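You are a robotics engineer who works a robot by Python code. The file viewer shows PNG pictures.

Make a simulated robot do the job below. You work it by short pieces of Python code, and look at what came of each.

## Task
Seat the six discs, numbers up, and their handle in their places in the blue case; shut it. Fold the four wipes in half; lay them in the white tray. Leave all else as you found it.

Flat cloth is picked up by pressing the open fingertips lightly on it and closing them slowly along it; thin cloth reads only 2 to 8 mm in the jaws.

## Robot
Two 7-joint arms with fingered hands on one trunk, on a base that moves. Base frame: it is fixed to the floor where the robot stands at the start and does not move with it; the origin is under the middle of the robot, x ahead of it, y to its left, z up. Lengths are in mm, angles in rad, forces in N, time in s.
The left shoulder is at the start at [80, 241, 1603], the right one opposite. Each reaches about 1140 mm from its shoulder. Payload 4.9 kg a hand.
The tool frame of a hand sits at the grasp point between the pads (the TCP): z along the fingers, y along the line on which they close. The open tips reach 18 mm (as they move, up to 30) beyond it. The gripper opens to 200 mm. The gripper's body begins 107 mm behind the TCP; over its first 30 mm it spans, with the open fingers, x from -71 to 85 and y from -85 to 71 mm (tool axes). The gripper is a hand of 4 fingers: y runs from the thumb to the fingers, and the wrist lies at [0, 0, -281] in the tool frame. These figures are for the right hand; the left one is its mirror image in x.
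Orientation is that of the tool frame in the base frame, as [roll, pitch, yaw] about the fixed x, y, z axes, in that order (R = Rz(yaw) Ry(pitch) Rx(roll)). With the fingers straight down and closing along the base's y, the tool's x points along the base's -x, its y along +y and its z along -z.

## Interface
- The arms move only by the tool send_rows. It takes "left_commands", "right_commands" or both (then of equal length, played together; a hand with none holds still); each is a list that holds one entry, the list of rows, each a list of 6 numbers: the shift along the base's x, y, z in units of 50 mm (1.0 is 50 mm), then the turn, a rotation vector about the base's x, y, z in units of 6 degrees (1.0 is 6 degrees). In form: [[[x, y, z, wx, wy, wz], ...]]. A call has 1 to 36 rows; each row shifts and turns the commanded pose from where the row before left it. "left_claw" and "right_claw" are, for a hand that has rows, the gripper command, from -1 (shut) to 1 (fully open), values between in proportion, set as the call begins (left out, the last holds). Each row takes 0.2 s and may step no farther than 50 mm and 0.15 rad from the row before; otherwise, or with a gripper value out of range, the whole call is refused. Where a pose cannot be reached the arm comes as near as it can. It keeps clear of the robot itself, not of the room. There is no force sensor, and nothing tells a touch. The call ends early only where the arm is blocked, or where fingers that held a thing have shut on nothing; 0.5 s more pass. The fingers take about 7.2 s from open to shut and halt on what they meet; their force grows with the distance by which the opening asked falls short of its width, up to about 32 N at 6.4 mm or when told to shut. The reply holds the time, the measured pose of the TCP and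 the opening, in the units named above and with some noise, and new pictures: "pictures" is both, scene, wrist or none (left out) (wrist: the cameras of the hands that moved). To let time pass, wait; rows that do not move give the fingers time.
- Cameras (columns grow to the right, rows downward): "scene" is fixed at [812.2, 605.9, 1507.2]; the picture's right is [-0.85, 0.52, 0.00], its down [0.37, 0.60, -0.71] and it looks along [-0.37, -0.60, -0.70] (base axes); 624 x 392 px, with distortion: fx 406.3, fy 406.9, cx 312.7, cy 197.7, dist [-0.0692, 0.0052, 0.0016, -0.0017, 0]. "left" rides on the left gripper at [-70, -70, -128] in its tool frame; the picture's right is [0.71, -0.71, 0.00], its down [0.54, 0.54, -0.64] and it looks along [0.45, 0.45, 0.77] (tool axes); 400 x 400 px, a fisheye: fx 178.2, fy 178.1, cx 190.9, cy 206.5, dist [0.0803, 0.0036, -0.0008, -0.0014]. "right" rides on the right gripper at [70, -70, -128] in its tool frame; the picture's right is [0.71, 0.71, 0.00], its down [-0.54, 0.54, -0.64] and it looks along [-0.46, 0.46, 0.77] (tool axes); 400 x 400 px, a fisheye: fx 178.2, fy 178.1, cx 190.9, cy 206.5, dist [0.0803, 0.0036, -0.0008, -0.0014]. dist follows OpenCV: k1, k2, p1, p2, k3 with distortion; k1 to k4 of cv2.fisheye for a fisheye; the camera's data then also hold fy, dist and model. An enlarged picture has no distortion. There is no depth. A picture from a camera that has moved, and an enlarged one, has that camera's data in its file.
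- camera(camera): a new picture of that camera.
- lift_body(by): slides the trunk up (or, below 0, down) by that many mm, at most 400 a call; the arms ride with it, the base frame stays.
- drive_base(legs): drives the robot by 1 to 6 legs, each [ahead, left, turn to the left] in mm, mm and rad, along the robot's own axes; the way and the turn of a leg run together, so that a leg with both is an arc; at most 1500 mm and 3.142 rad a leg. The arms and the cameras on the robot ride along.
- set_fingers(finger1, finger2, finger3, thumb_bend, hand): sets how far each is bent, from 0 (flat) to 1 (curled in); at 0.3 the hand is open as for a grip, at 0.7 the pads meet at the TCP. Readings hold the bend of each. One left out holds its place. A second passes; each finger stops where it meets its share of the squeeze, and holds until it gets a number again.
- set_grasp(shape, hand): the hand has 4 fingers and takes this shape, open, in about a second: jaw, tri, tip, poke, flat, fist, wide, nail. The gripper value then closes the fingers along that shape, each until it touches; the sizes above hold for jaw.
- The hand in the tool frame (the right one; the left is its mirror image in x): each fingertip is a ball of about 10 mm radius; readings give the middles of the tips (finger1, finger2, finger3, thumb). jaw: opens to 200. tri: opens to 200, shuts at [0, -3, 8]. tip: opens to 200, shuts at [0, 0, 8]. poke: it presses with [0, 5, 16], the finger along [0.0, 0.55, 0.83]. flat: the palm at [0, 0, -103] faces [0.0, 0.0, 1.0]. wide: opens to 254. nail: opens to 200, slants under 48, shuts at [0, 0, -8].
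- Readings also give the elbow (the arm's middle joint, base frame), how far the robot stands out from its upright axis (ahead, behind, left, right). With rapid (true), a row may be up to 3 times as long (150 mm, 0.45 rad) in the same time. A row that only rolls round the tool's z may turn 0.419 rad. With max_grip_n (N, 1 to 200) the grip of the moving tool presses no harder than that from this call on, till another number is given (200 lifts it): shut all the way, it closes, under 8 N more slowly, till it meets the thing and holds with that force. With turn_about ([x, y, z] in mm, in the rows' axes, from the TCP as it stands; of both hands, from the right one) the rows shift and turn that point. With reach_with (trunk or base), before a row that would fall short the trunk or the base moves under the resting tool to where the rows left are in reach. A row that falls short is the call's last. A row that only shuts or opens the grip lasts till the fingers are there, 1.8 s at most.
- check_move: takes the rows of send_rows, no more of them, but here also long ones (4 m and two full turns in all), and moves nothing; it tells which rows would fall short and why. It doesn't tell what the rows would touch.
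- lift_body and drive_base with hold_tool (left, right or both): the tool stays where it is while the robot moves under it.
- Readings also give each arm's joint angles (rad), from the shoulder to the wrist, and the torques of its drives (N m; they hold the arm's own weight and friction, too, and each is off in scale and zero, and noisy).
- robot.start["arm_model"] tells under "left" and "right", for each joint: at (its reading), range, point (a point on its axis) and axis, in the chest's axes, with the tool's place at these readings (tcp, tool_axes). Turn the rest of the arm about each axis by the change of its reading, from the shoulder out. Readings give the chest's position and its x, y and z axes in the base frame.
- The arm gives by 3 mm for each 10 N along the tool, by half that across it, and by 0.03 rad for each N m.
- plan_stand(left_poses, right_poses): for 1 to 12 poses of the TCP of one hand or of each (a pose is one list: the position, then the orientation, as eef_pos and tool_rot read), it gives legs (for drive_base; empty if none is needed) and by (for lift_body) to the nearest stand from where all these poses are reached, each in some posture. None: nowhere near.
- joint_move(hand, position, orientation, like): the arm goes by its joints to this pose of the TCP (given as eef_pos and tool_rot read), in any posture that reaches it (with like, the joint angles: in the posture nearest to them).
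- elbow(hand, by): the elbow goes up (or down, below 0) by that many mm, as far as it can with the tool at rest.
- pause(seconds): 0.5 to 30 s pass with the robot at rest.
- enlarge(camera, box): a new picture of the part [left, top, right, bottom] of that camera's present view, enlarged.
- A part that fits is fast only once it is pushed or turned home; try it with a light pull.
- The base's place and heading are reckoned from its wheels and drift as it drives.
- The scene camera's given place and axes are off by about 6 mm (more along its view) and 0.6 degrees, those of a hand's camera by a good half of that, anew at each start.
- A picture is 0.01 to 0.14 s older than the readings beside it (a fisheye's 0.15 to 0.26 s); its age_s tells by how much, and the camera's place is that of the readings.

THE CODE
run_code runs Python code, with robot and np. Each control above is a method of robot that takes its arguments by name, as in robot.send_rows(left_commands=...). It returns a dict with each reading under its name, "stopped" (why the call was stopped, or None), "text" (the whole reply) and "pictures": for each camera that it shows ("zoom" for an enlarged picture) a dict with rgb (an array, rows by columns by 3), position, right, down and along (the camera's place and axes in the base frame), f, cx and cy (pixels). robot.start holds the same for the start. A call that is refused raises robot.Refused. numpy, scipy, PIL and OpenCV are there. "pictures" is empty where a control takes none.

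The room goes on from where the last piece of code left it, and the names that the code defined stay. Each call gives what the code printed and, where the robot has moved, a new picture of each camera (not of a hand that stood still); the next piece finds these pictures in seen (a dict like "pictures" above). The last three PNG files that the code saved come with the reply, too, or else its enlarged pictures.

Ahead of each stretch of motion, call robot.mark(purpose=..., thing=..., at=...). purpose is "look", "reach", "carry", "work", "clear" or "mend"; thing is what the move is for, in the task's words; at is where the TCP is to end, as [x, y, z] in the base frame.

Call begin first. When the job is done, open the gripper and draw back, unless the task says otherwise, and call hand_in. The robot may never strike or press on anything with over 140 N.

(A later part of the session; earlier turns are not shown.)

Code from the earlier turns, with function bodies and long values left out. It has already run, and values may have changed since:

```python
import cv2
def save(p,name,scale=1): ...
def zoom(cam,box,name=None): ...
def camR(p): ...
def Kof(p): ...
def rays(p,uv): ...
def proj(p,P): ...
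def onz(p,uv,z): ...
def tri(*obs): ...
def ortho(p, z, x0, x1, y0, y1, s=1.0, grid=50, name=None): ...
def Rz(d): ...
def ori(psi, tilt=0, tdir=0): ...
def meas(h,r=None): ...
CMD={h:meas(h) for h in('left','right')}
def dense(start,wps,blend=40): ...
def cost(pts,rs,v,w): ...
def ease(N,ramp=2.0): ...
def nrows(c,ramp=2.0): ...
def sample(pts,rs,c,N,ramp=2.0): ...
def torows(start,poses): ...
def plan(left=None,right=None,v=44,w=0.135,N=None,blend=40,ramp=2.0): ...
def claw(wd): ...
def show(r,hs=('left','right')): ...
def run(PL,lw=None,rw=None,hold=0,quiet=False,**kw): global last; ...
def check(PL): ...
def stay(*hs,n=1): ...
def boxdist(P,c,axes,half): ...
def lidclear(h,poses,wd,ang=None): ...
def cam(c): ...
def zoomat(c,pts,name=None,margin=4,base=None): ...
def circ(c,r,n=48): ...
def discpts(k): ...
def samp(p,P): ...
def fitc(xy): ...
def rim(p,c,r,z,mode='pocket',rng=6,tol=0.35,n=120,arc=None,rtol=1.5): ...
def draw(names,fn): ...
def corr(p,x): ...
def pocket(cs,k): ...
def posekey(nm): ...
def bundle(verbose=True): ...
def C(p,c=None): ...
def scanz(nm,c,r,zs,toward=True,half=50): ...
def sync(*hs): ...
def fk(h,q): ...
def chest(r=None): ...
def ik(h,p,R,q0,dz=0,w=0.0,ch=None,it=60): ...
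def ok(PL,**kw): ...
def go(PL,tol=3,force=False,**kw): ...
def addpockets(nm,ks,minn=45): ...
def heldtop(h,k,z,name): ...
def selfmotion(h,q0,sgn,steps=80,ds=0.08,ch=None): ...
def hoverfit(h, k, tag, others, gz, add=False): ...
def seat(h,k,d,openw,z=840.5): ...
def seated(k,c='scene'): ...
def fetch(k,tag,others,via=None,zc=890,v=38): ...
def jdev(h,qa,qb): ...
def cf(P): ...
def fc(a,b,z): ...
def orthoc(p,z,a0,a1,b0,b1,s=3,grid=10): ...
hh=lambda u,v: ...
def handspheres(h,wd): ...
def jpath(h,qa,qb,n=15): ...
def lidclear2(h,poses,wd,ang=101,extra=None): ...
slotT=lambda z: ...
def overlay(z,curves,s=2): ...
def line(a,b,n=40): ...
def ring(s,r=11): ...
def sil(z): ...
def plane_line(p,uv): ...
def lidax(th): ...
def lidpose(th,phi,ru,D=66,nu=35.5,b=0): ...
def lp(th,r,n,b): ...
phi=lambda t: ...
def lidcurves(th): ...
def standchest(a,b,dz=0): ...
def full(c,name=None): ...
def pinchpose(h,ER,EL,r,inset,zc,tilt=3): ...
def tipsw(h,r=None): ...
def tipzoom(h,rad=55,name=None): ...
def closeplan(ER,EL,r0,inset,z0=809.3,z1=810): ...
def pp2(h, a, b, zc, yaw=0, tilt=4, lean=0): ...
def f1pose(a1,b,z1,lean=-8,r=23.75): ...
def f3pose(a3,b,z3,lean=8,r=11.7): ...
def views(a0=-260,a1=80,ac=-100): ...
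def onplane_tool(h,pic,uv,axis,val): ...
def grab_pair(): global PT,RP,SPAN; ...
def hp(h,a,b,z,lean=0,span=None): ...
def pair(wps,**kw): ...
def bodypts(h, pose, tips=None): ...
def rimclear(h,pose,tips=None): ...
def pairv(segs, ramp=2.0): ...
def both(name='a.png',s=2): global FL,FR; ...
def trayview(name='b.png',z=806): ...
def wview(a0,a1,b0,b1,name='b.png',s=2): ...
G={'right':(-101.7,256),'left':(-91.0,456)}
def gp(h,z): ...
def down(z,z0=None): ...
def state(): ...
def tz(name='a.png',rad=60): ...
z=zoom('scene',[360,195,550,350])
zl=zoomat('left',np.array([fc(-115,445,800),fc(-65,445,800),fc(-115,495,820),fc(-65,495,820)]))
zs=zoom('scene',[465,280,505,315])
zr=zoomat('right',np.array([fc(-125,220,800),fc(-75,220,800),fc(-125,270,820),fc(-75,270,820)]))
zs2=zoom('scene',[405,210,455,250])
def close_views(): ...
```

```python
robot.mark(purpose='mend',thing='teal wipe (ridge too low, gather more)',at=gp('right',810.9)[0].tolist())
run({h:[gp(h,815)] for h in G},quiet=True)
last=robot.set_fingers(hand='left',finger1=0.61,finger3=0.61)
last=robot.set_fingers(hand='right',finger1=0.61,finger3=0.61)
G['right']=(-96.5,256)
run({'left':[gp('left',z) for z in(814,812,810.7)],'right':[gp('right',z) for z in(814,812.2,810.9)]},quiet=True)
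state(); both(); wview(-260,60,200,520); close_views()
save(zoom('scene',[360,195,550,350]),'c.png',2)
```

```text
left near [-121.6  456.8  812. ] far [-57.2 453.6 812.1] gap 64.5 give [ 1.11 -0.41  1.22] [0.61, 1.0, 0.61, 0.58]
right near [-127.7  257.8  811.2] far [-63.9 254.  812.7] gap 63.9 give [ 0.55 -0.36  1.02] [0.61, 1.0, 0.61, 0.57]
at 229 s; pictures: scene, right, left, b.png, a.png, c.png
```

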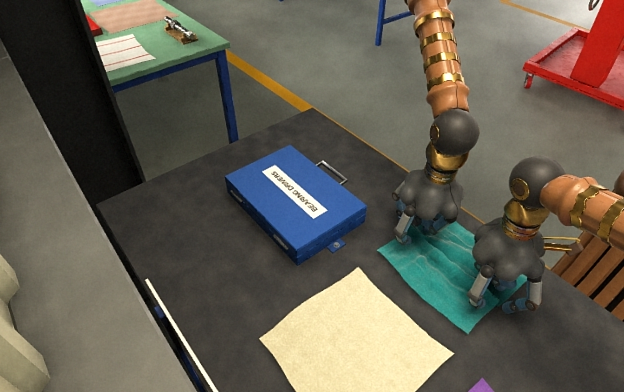

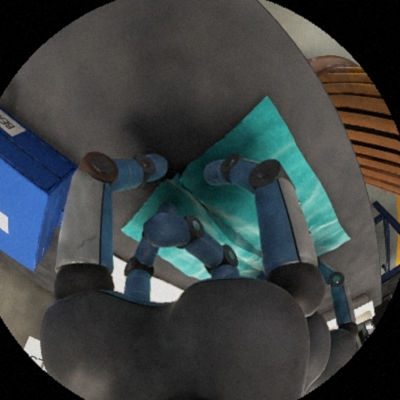

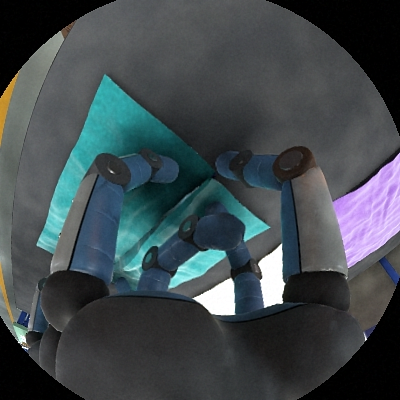

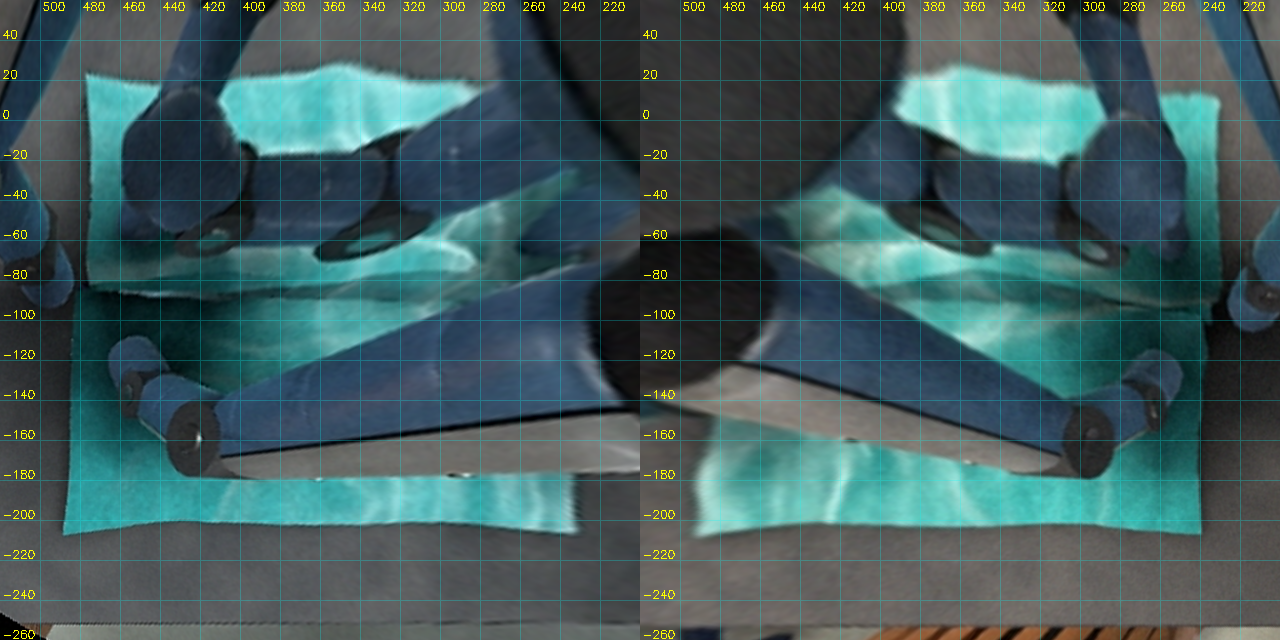

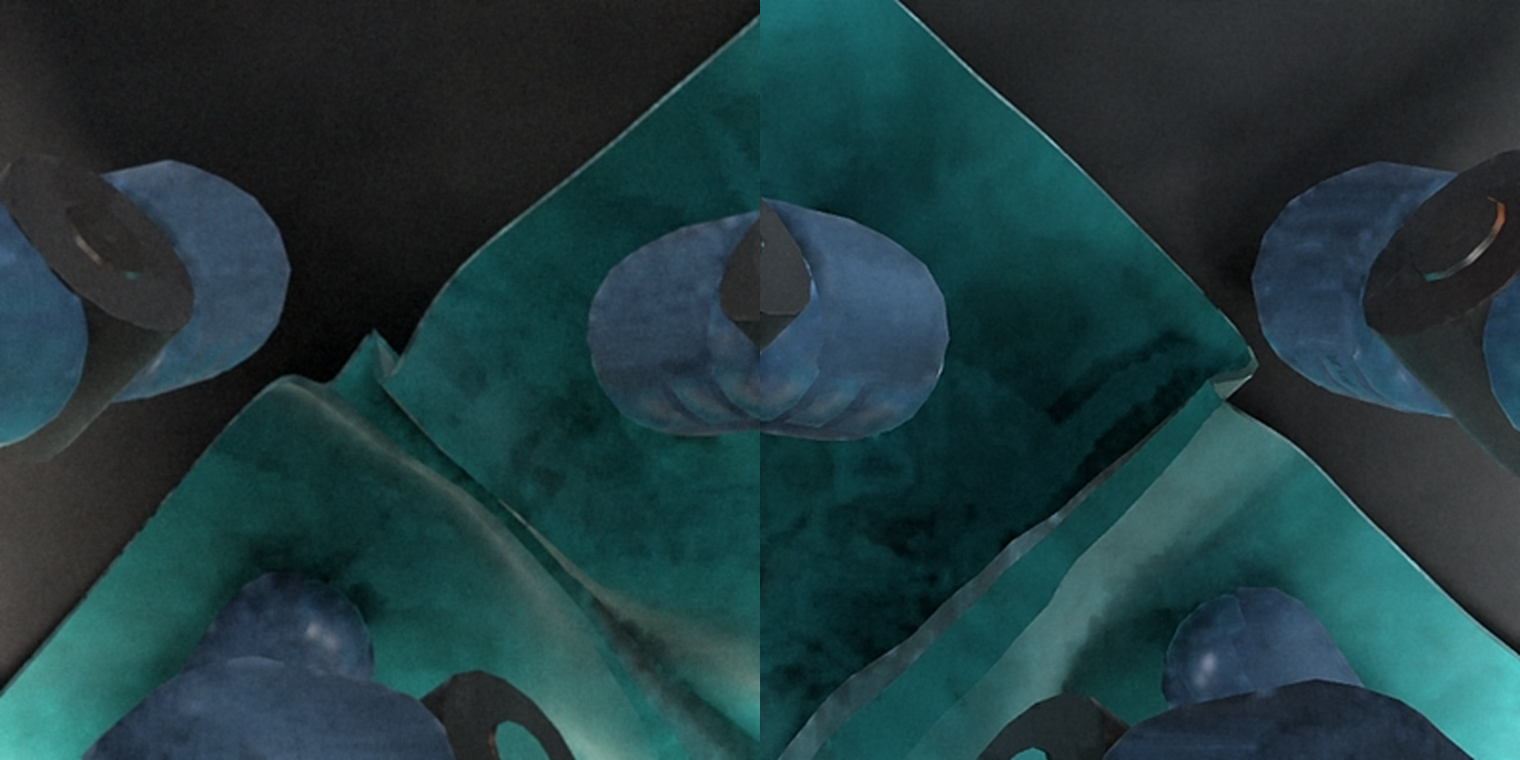

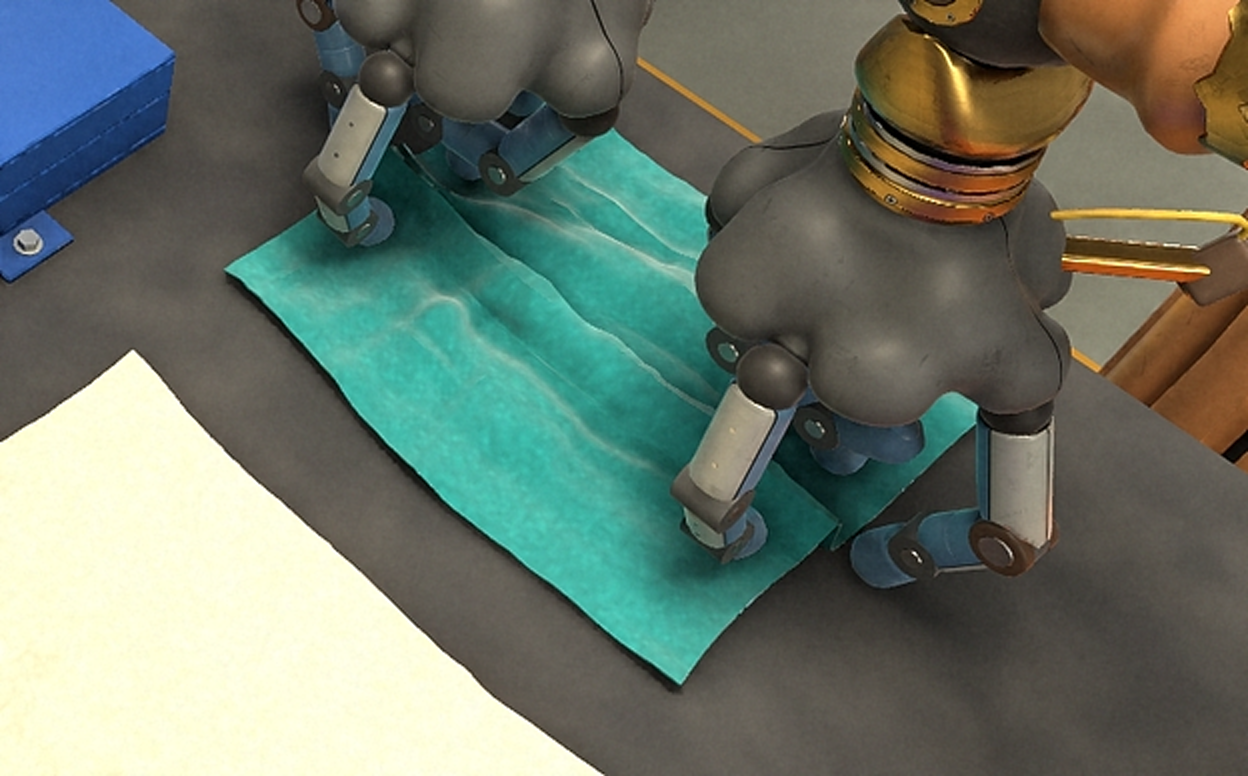

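```python
last=robot.set_fingers(hand='left',finger1=0.72,finger3=0.72)
state()
last=robot.set_fingers(hand='right',finger1=0.72,finger3=0.72)
state(); both(); wview(-260,60,200,520); close_views()
save(zoom('scene',[360,195,550,350]),'c.png',2)
```

```text
left near [-100.9  455.7  814.9] far [-58.7 453.4 812.1] gap 42.3 give [ 4.31 -0.91  4.52] [0.68, 1.0, 0.62, 0.58]
right near [-127.6  257.8  811.1] far [-63.8 254.  812.5] gap 63.9 give [ 0.75 -0.36  0.92] [0.61, 1.0, 0.61, 0.57]
left near [-91.1 454.8 819.4] far [-60.9 453.  811.5] gap 31.3 give [ 5.81 -0.81  5.52] [0.72, 1.0, 0.62, 0.58]
right near [-102.5  255.5  816.2] far [-66.  254.6 811. ] gap 36.9 give [4.45 0.04 5.02] [0.7, 1.0, 0.62, 0.57]
at 232 s; pictures: scene, right, left, b.png, a.png, c.png
```

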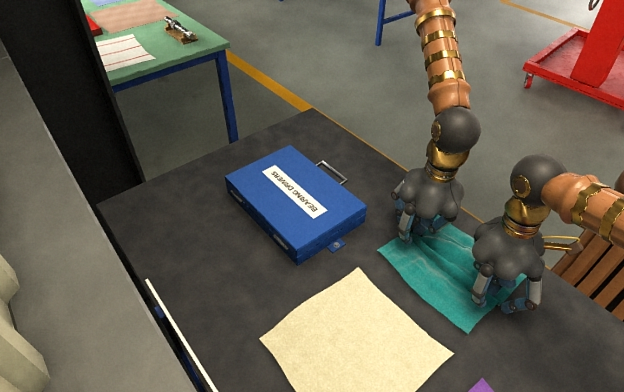

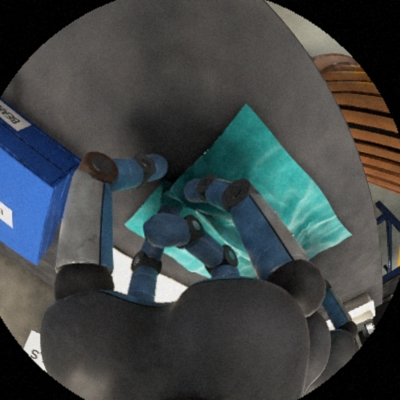

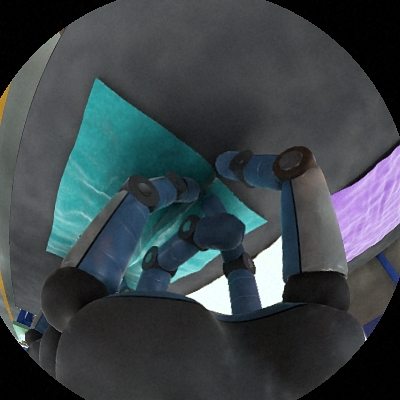

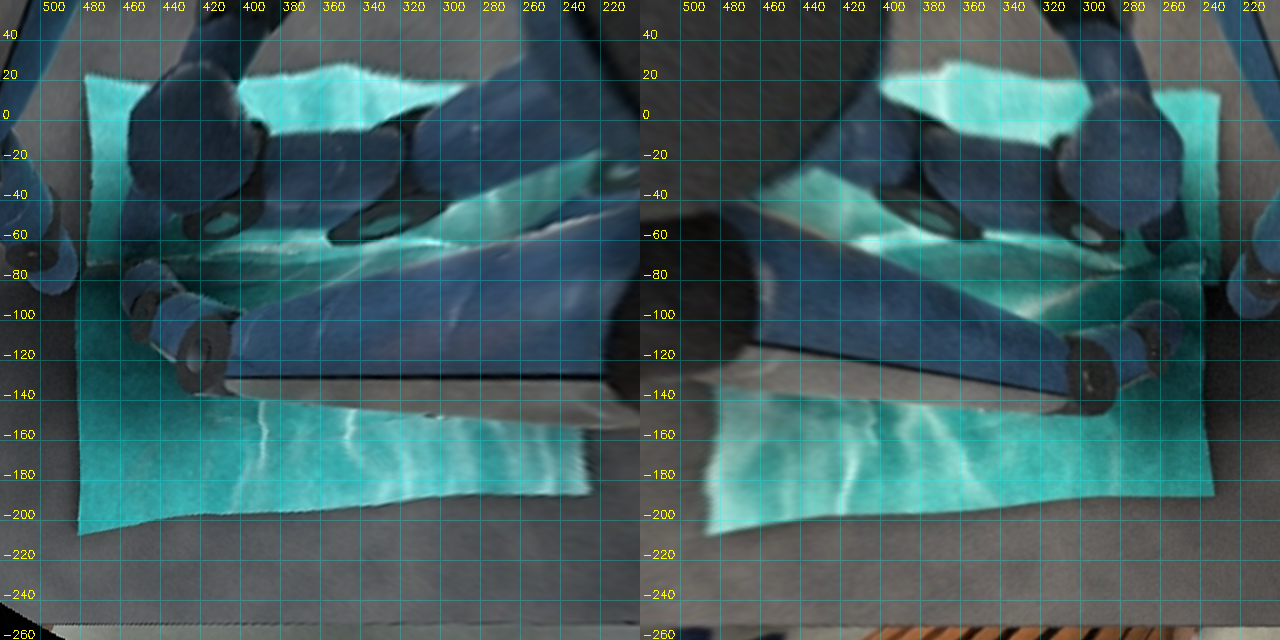

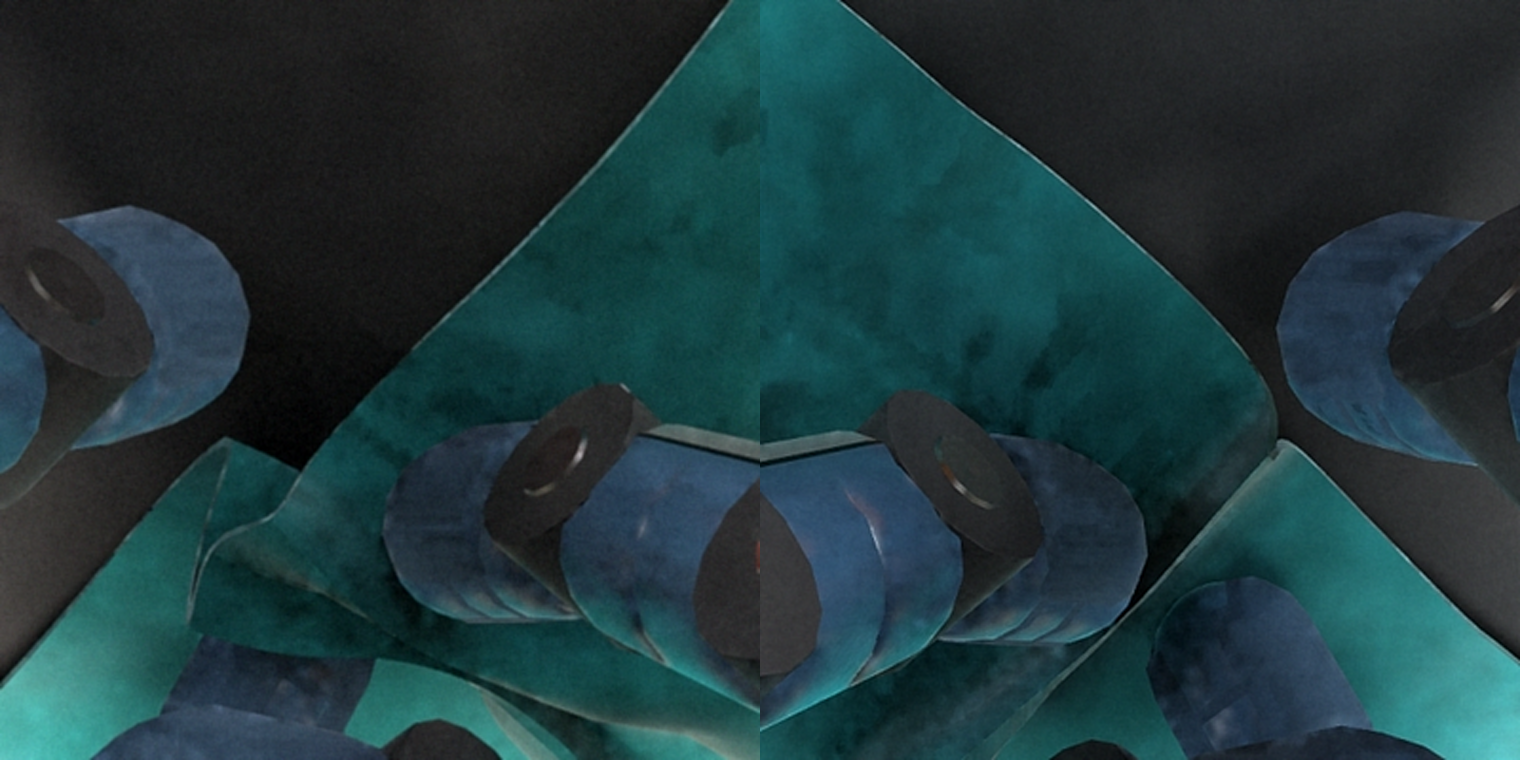

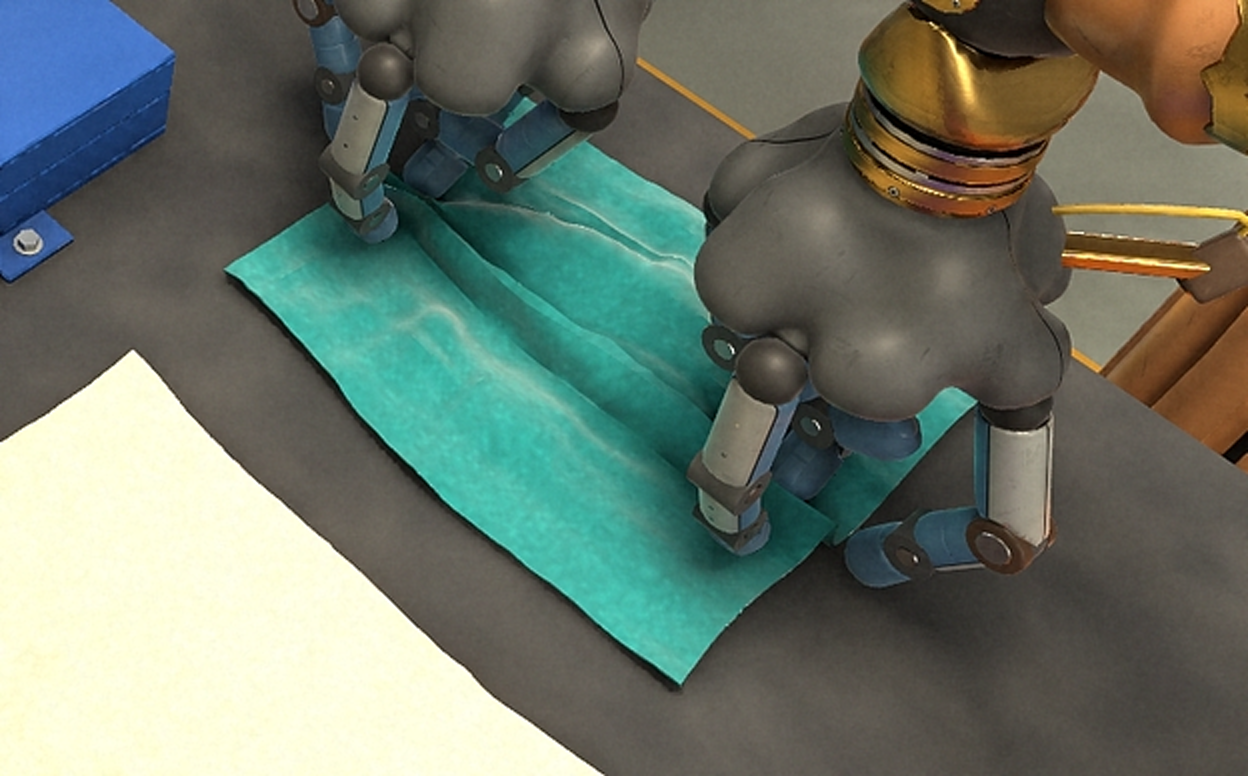

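```python
last=robot.set_fingers(hand='left',finger3=0.617)
last=robot.set_fingers(hand='right',finger3=0.62)
state()
run({'left':[gp('left',814.5)],'right':[gp('right',811.4)]},quiet=True)
last=robot.set_fingers(hand='left',finger1=0.60)
state()
run({'left':[gp('left',z) for z in(812.5,811.3)]},quiet=True)
state(); both(); wview(-260,60,200,520); close_views()
save(zoom('scene',[360,195,550,350]),'c.png',2)
```

```text
left near [-92.2 454.9 819.1] far [-59.8 453.7 811.1] gap 33.4 give [ 4.71 -0.81  5.22] [0.72, 1.0, 0.62, 0.58]
right near [-101.7  256.6  814.9] far [-64.2 254.  811.5] gap 37.8 give [ 1.45 -0.06  1.32] [0.72, 1.0, 0.61, 0.57]
left near [-116.6  457.2  814.6] far [-58.4 454.3 814.8] gap 58.3 give [ 0.91 -0.41 -0.28] [0.64, 1.0, 0.61, 0.58]
right near [-102.6  256.2  815.1] far [-65.1 253.6 811.6] gap 37.8 give [ 0.65 -0.56  1.02] [0.72, 1.0, 0.61, 0.57]
left near [-124.7  457.   812.3] far [-57.9 453.8 812.6] gap 66.9 give [ 1.41 -0.81  0.72] [0.6, 1.0, 0.61, 0.58]
right near [-102.6  256.2  815.1] far [-65.1 253.6 811.6] gap 37.8 give [ 0.65 -0.56  1.02] [0.72, 1.0, 0.61, 0.57]
at 237 s; pictures: scene, right, left, b.png, a.png, c.png
```

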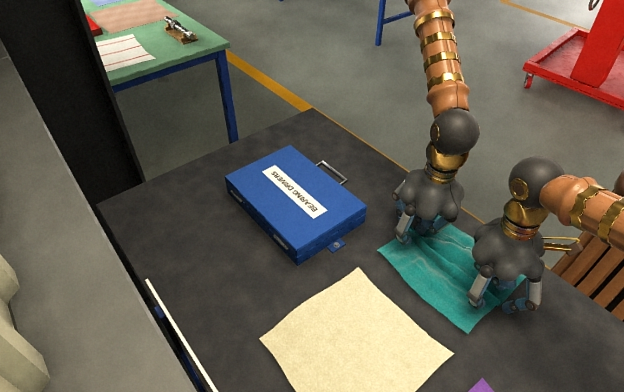

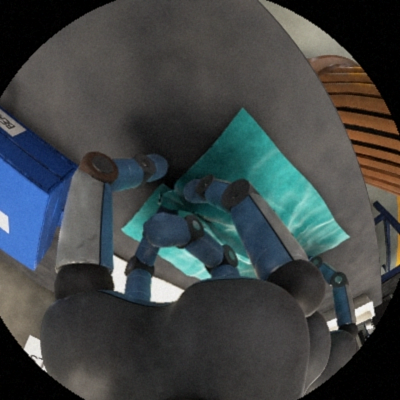

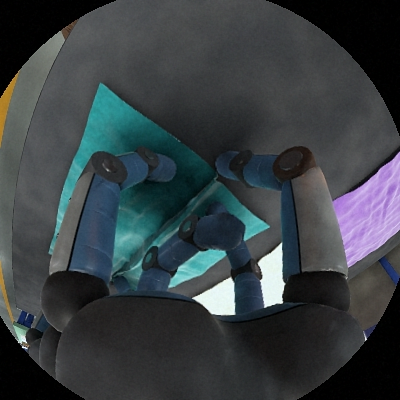

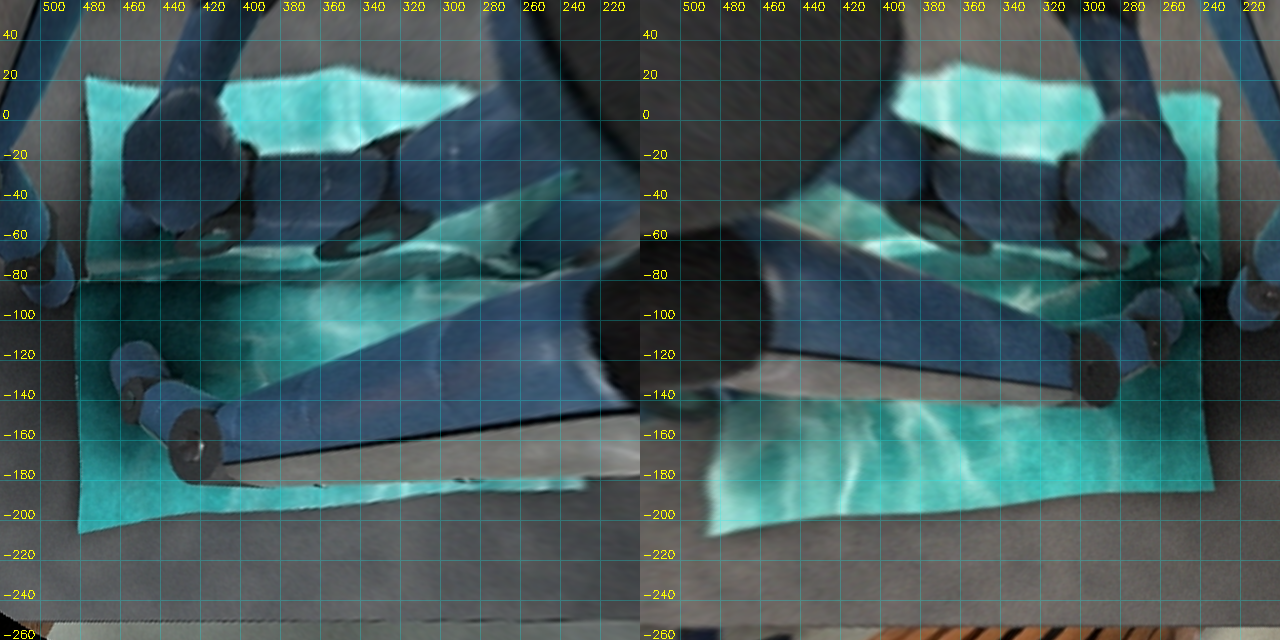

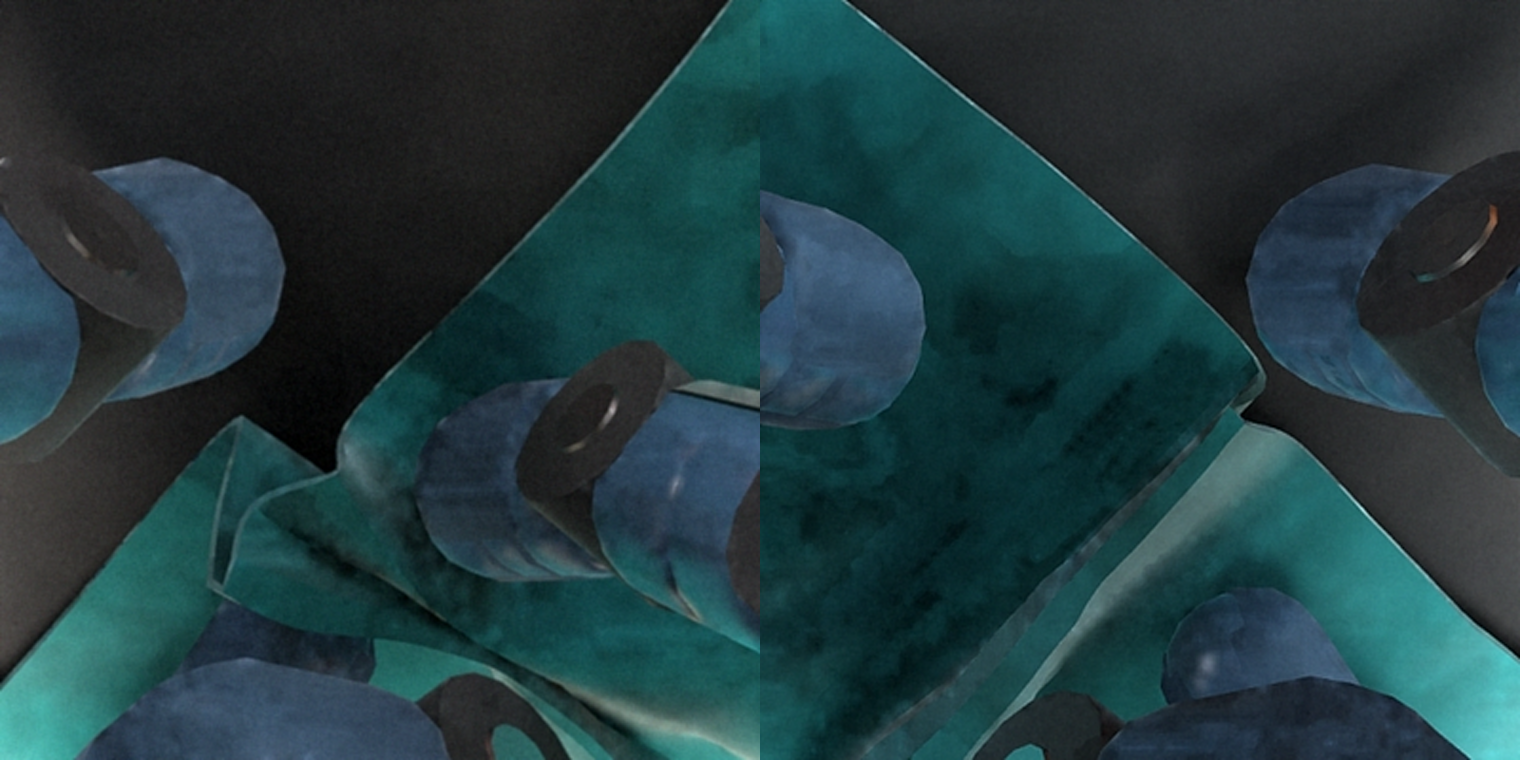

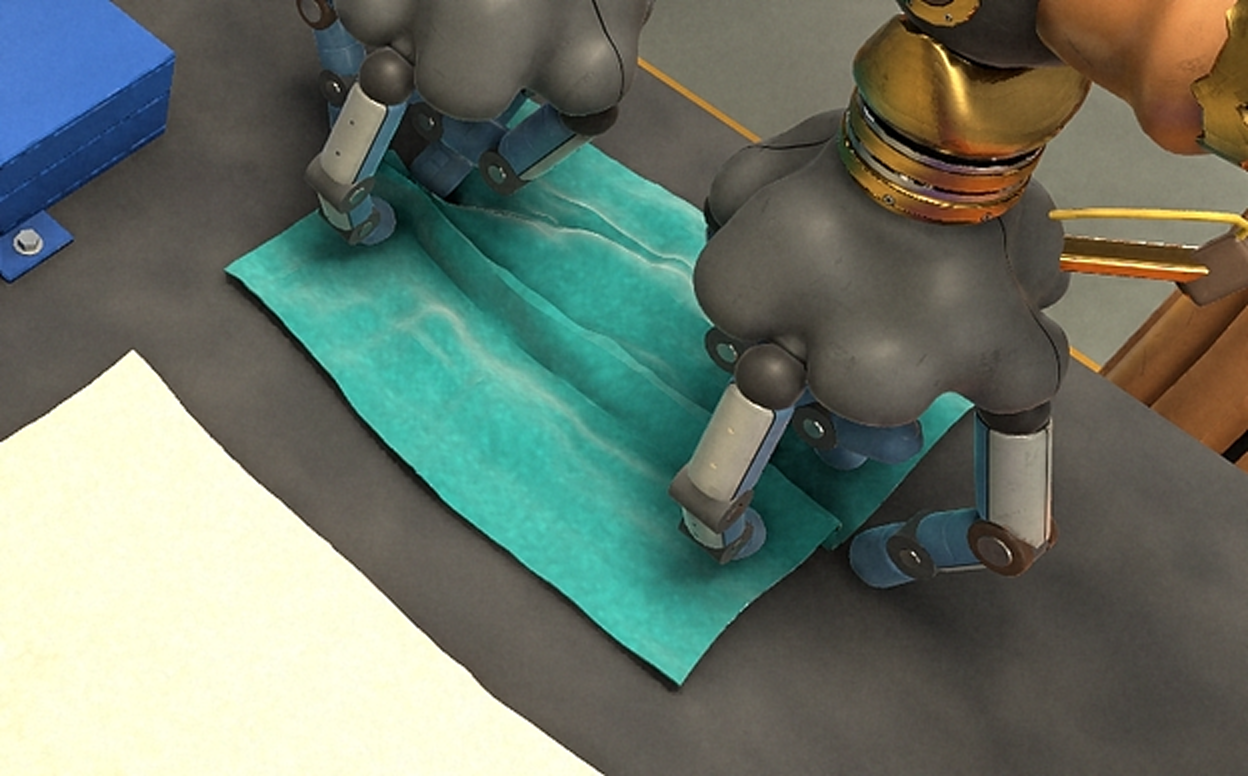

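```python
last=robot.set_fingers(hand='left',finger1=0.645); state()
if meas('left')[0][2]-CMD['left'][0][2]<2:
    last=robot.set_fingers(hand='left',finger1=0.69); state()
both(); wview(-260,60,200,520); close_views()
save(zoom('scene',[440,250,550,350]),'c.png',2)
```

```text
left near [-110.8  456.3  812.5] far [-59.6 453.  812. ] gap 51.3 give [ 1.11 -0.81  0.22] [0.66, 1.0, 0.62, 0.58]
right near [-102.6  256.2  815. ] far [-65.  253.6 811.5] gap 37.8 give [ 0.65 -0.56  0.92] [0.72, 1.0, 0.61, 0.57]
left near [-103.5  455.6  811. ] far [-59.8 453.  812.2] gap 43.8 give [ 0.91 -0.81  0.42] [0.69, 1.0, 0.62, 0.58]
right near [-102.6  256.2  815. ] far [-65.  253.6 811.5] gap 37.8 give [ 0.65 -0.56  0.92] [0.72, 1.0, 0.61, 0.57]
at 240 s; pictures: scene, left, b.png, a.png, c.png
```

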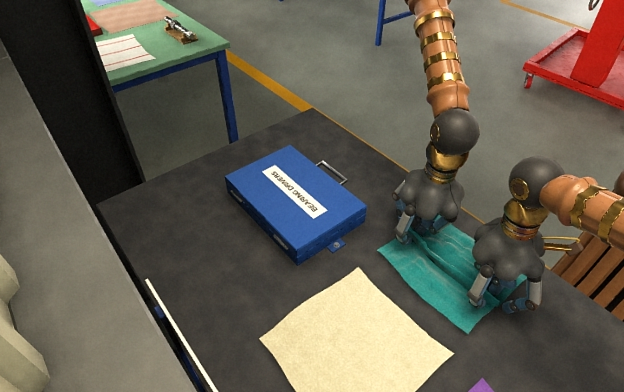

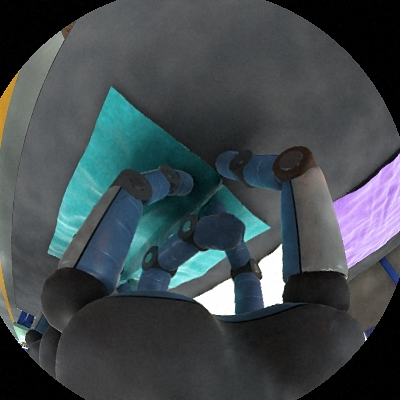

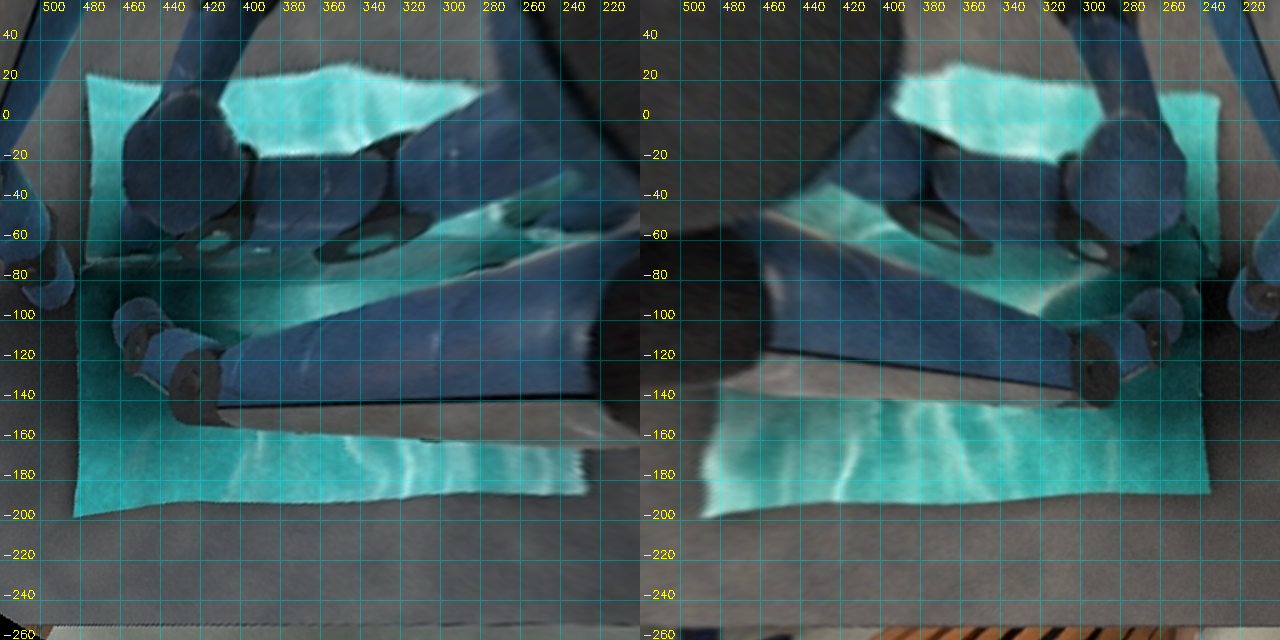

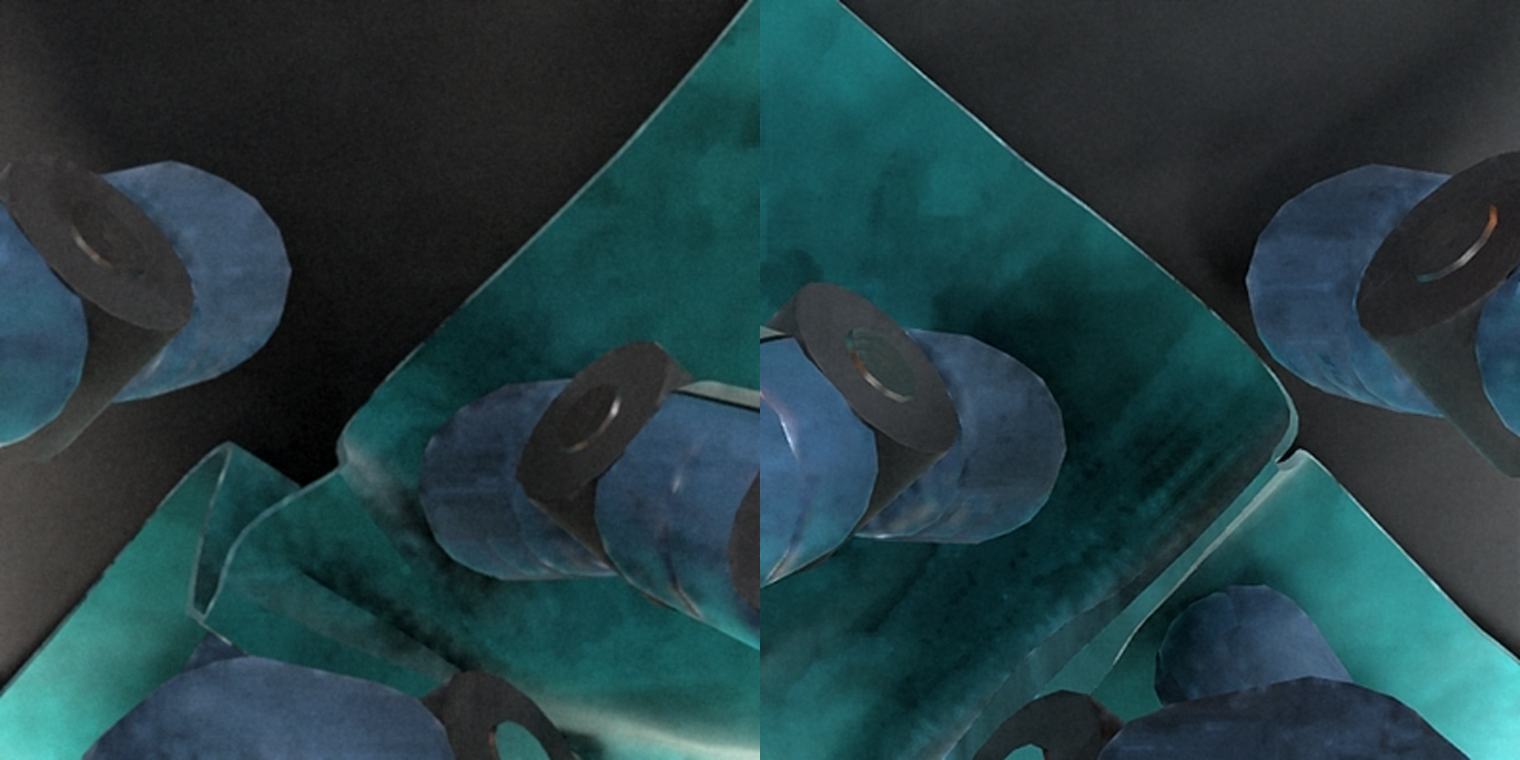

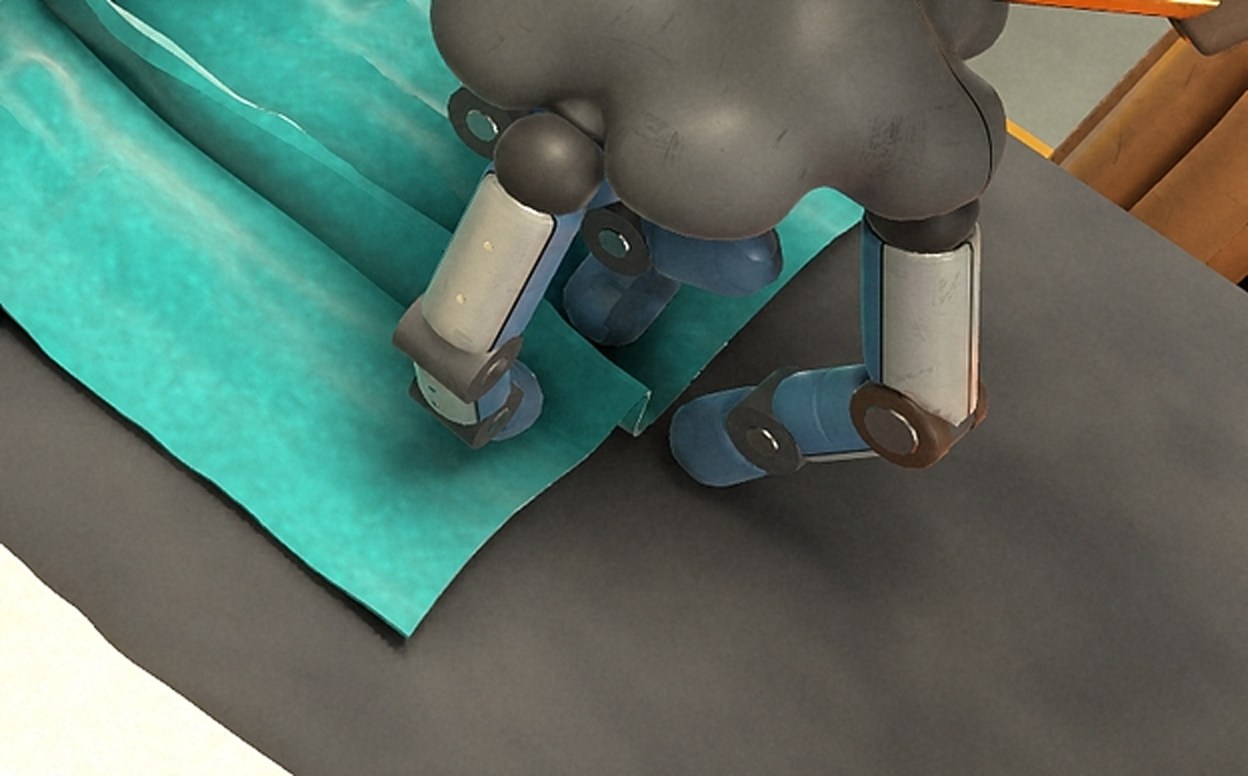

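```python
def giv(h): return meas(h)[0][2]-CMD[h][0][2]
last=robot.set_fingers(hand='left',finger3=0.655); state()
both(); wview(-260,60,200,520); close_views()
save(zoom('scene',[440,250,550,350]),'c.png',2)
```

```text
left near [-98.4 456.1 812.9] far [-60.4 453.5 811.1] gap 38.1 give [ 4.01 -0.61  1.82] [0.69, 1.0, 0.63, 0.58]
right near [-102.5  256.3  814.9] far [-65.3 253.8 813. ] gap 37.3 give [ 0.75 -0.46  0.82] [0.72, 1.0, 0.61, 0.57]
at 241 s; pictures: scene, left, b.png, a.png, c.png
```

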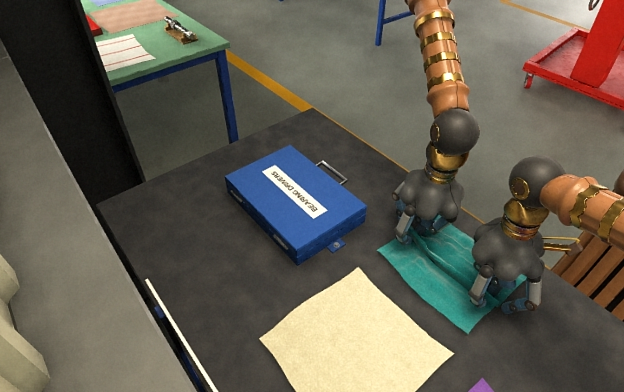

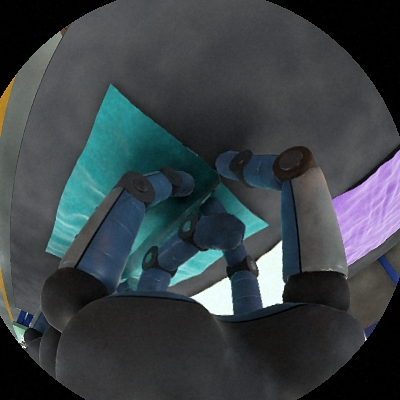

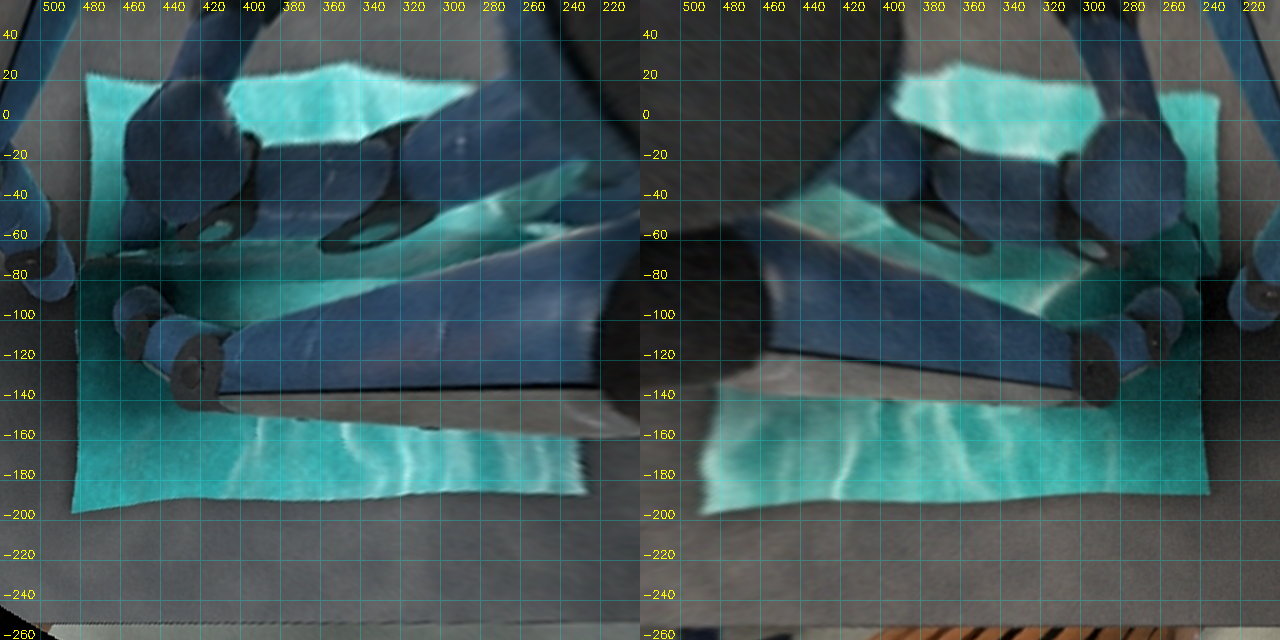

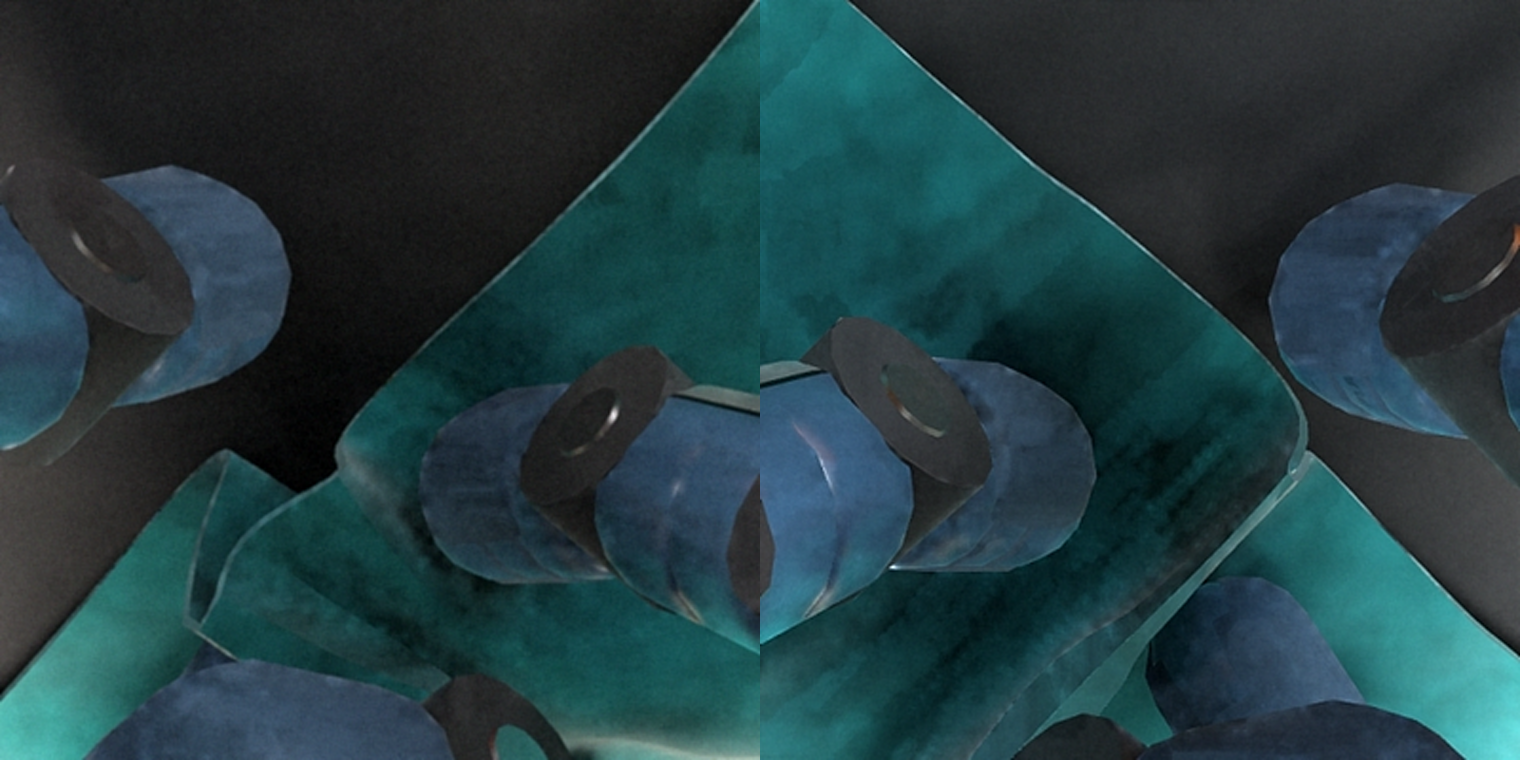

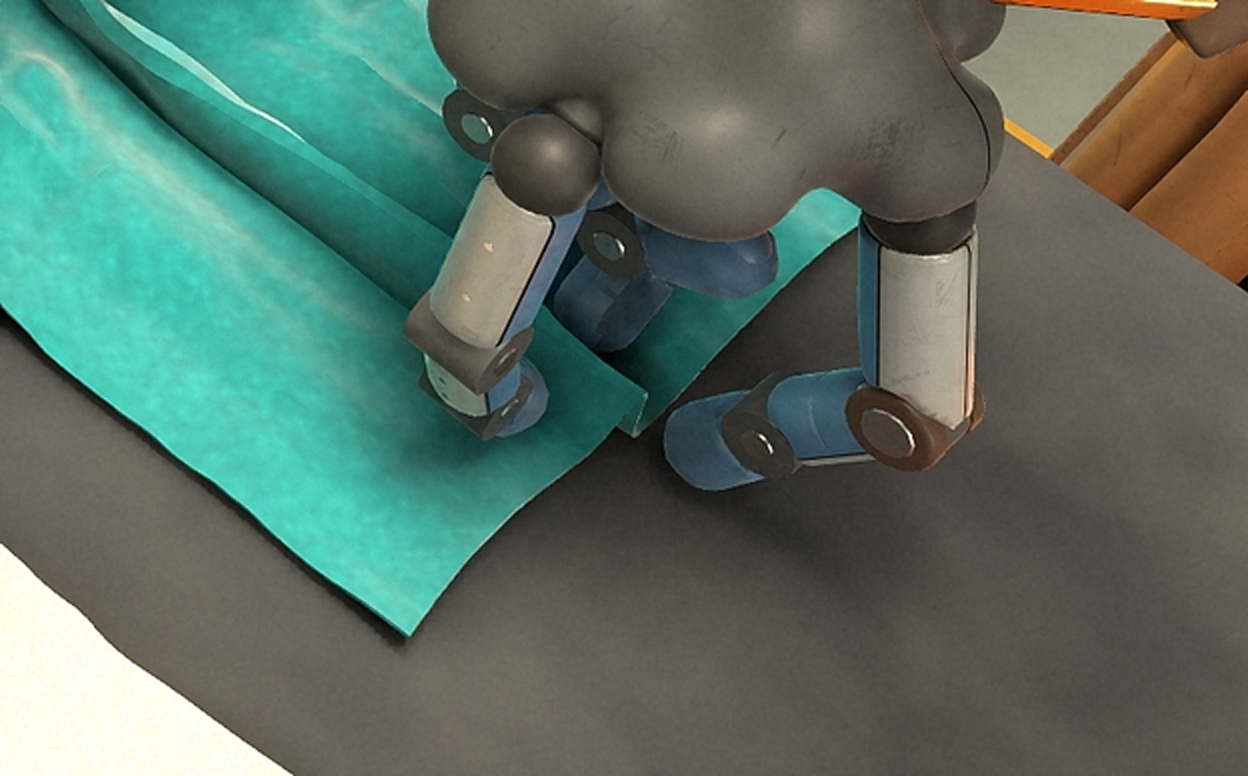

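```python
last=robot.set_fingers(hand='left',finger3=0.605)
run({'left':[gp('left',811.85)],'right':[gp('right',811.9)]},quiet=True); state()
last=robot.set_fingers(hand='left',finger3=0.65); state()
both(); wview(-260,60,200,520); close_views()
save(zoom('scene',[440,250,550,350]),'c.png',2)
```

```text
left near [-100.8  455.5  811.7] far [-57.2 454.1 811.2] gap 43.6 give [ 1.11 -0.71 -0.13] [0.7, 1.0, 0.61, 0.58]
right near [-102.2  256.2  814.9] far [-64.5 253.9 811.7] gap 37.8 give [ 1.05 -0.56  0.32] [0.72, 1.0, 0.61, 0.57]
left near [-100.6  456.1  811.5] far [-70.4 454.1 811.7] gap 30.3 give [ 1.21 -0.11 -0.33] [0.7, 1.0, 0.66, 0.58]
right near [-102.1  256.1  814.9] far [-64.5 253.8 811.7] gap 37.8 give [ 1.15 -0.66  0.32] [0.72, 1.0, 0.62, 0.57]
at 243 s; pictures: scene, b.png, a.png, c.png
```

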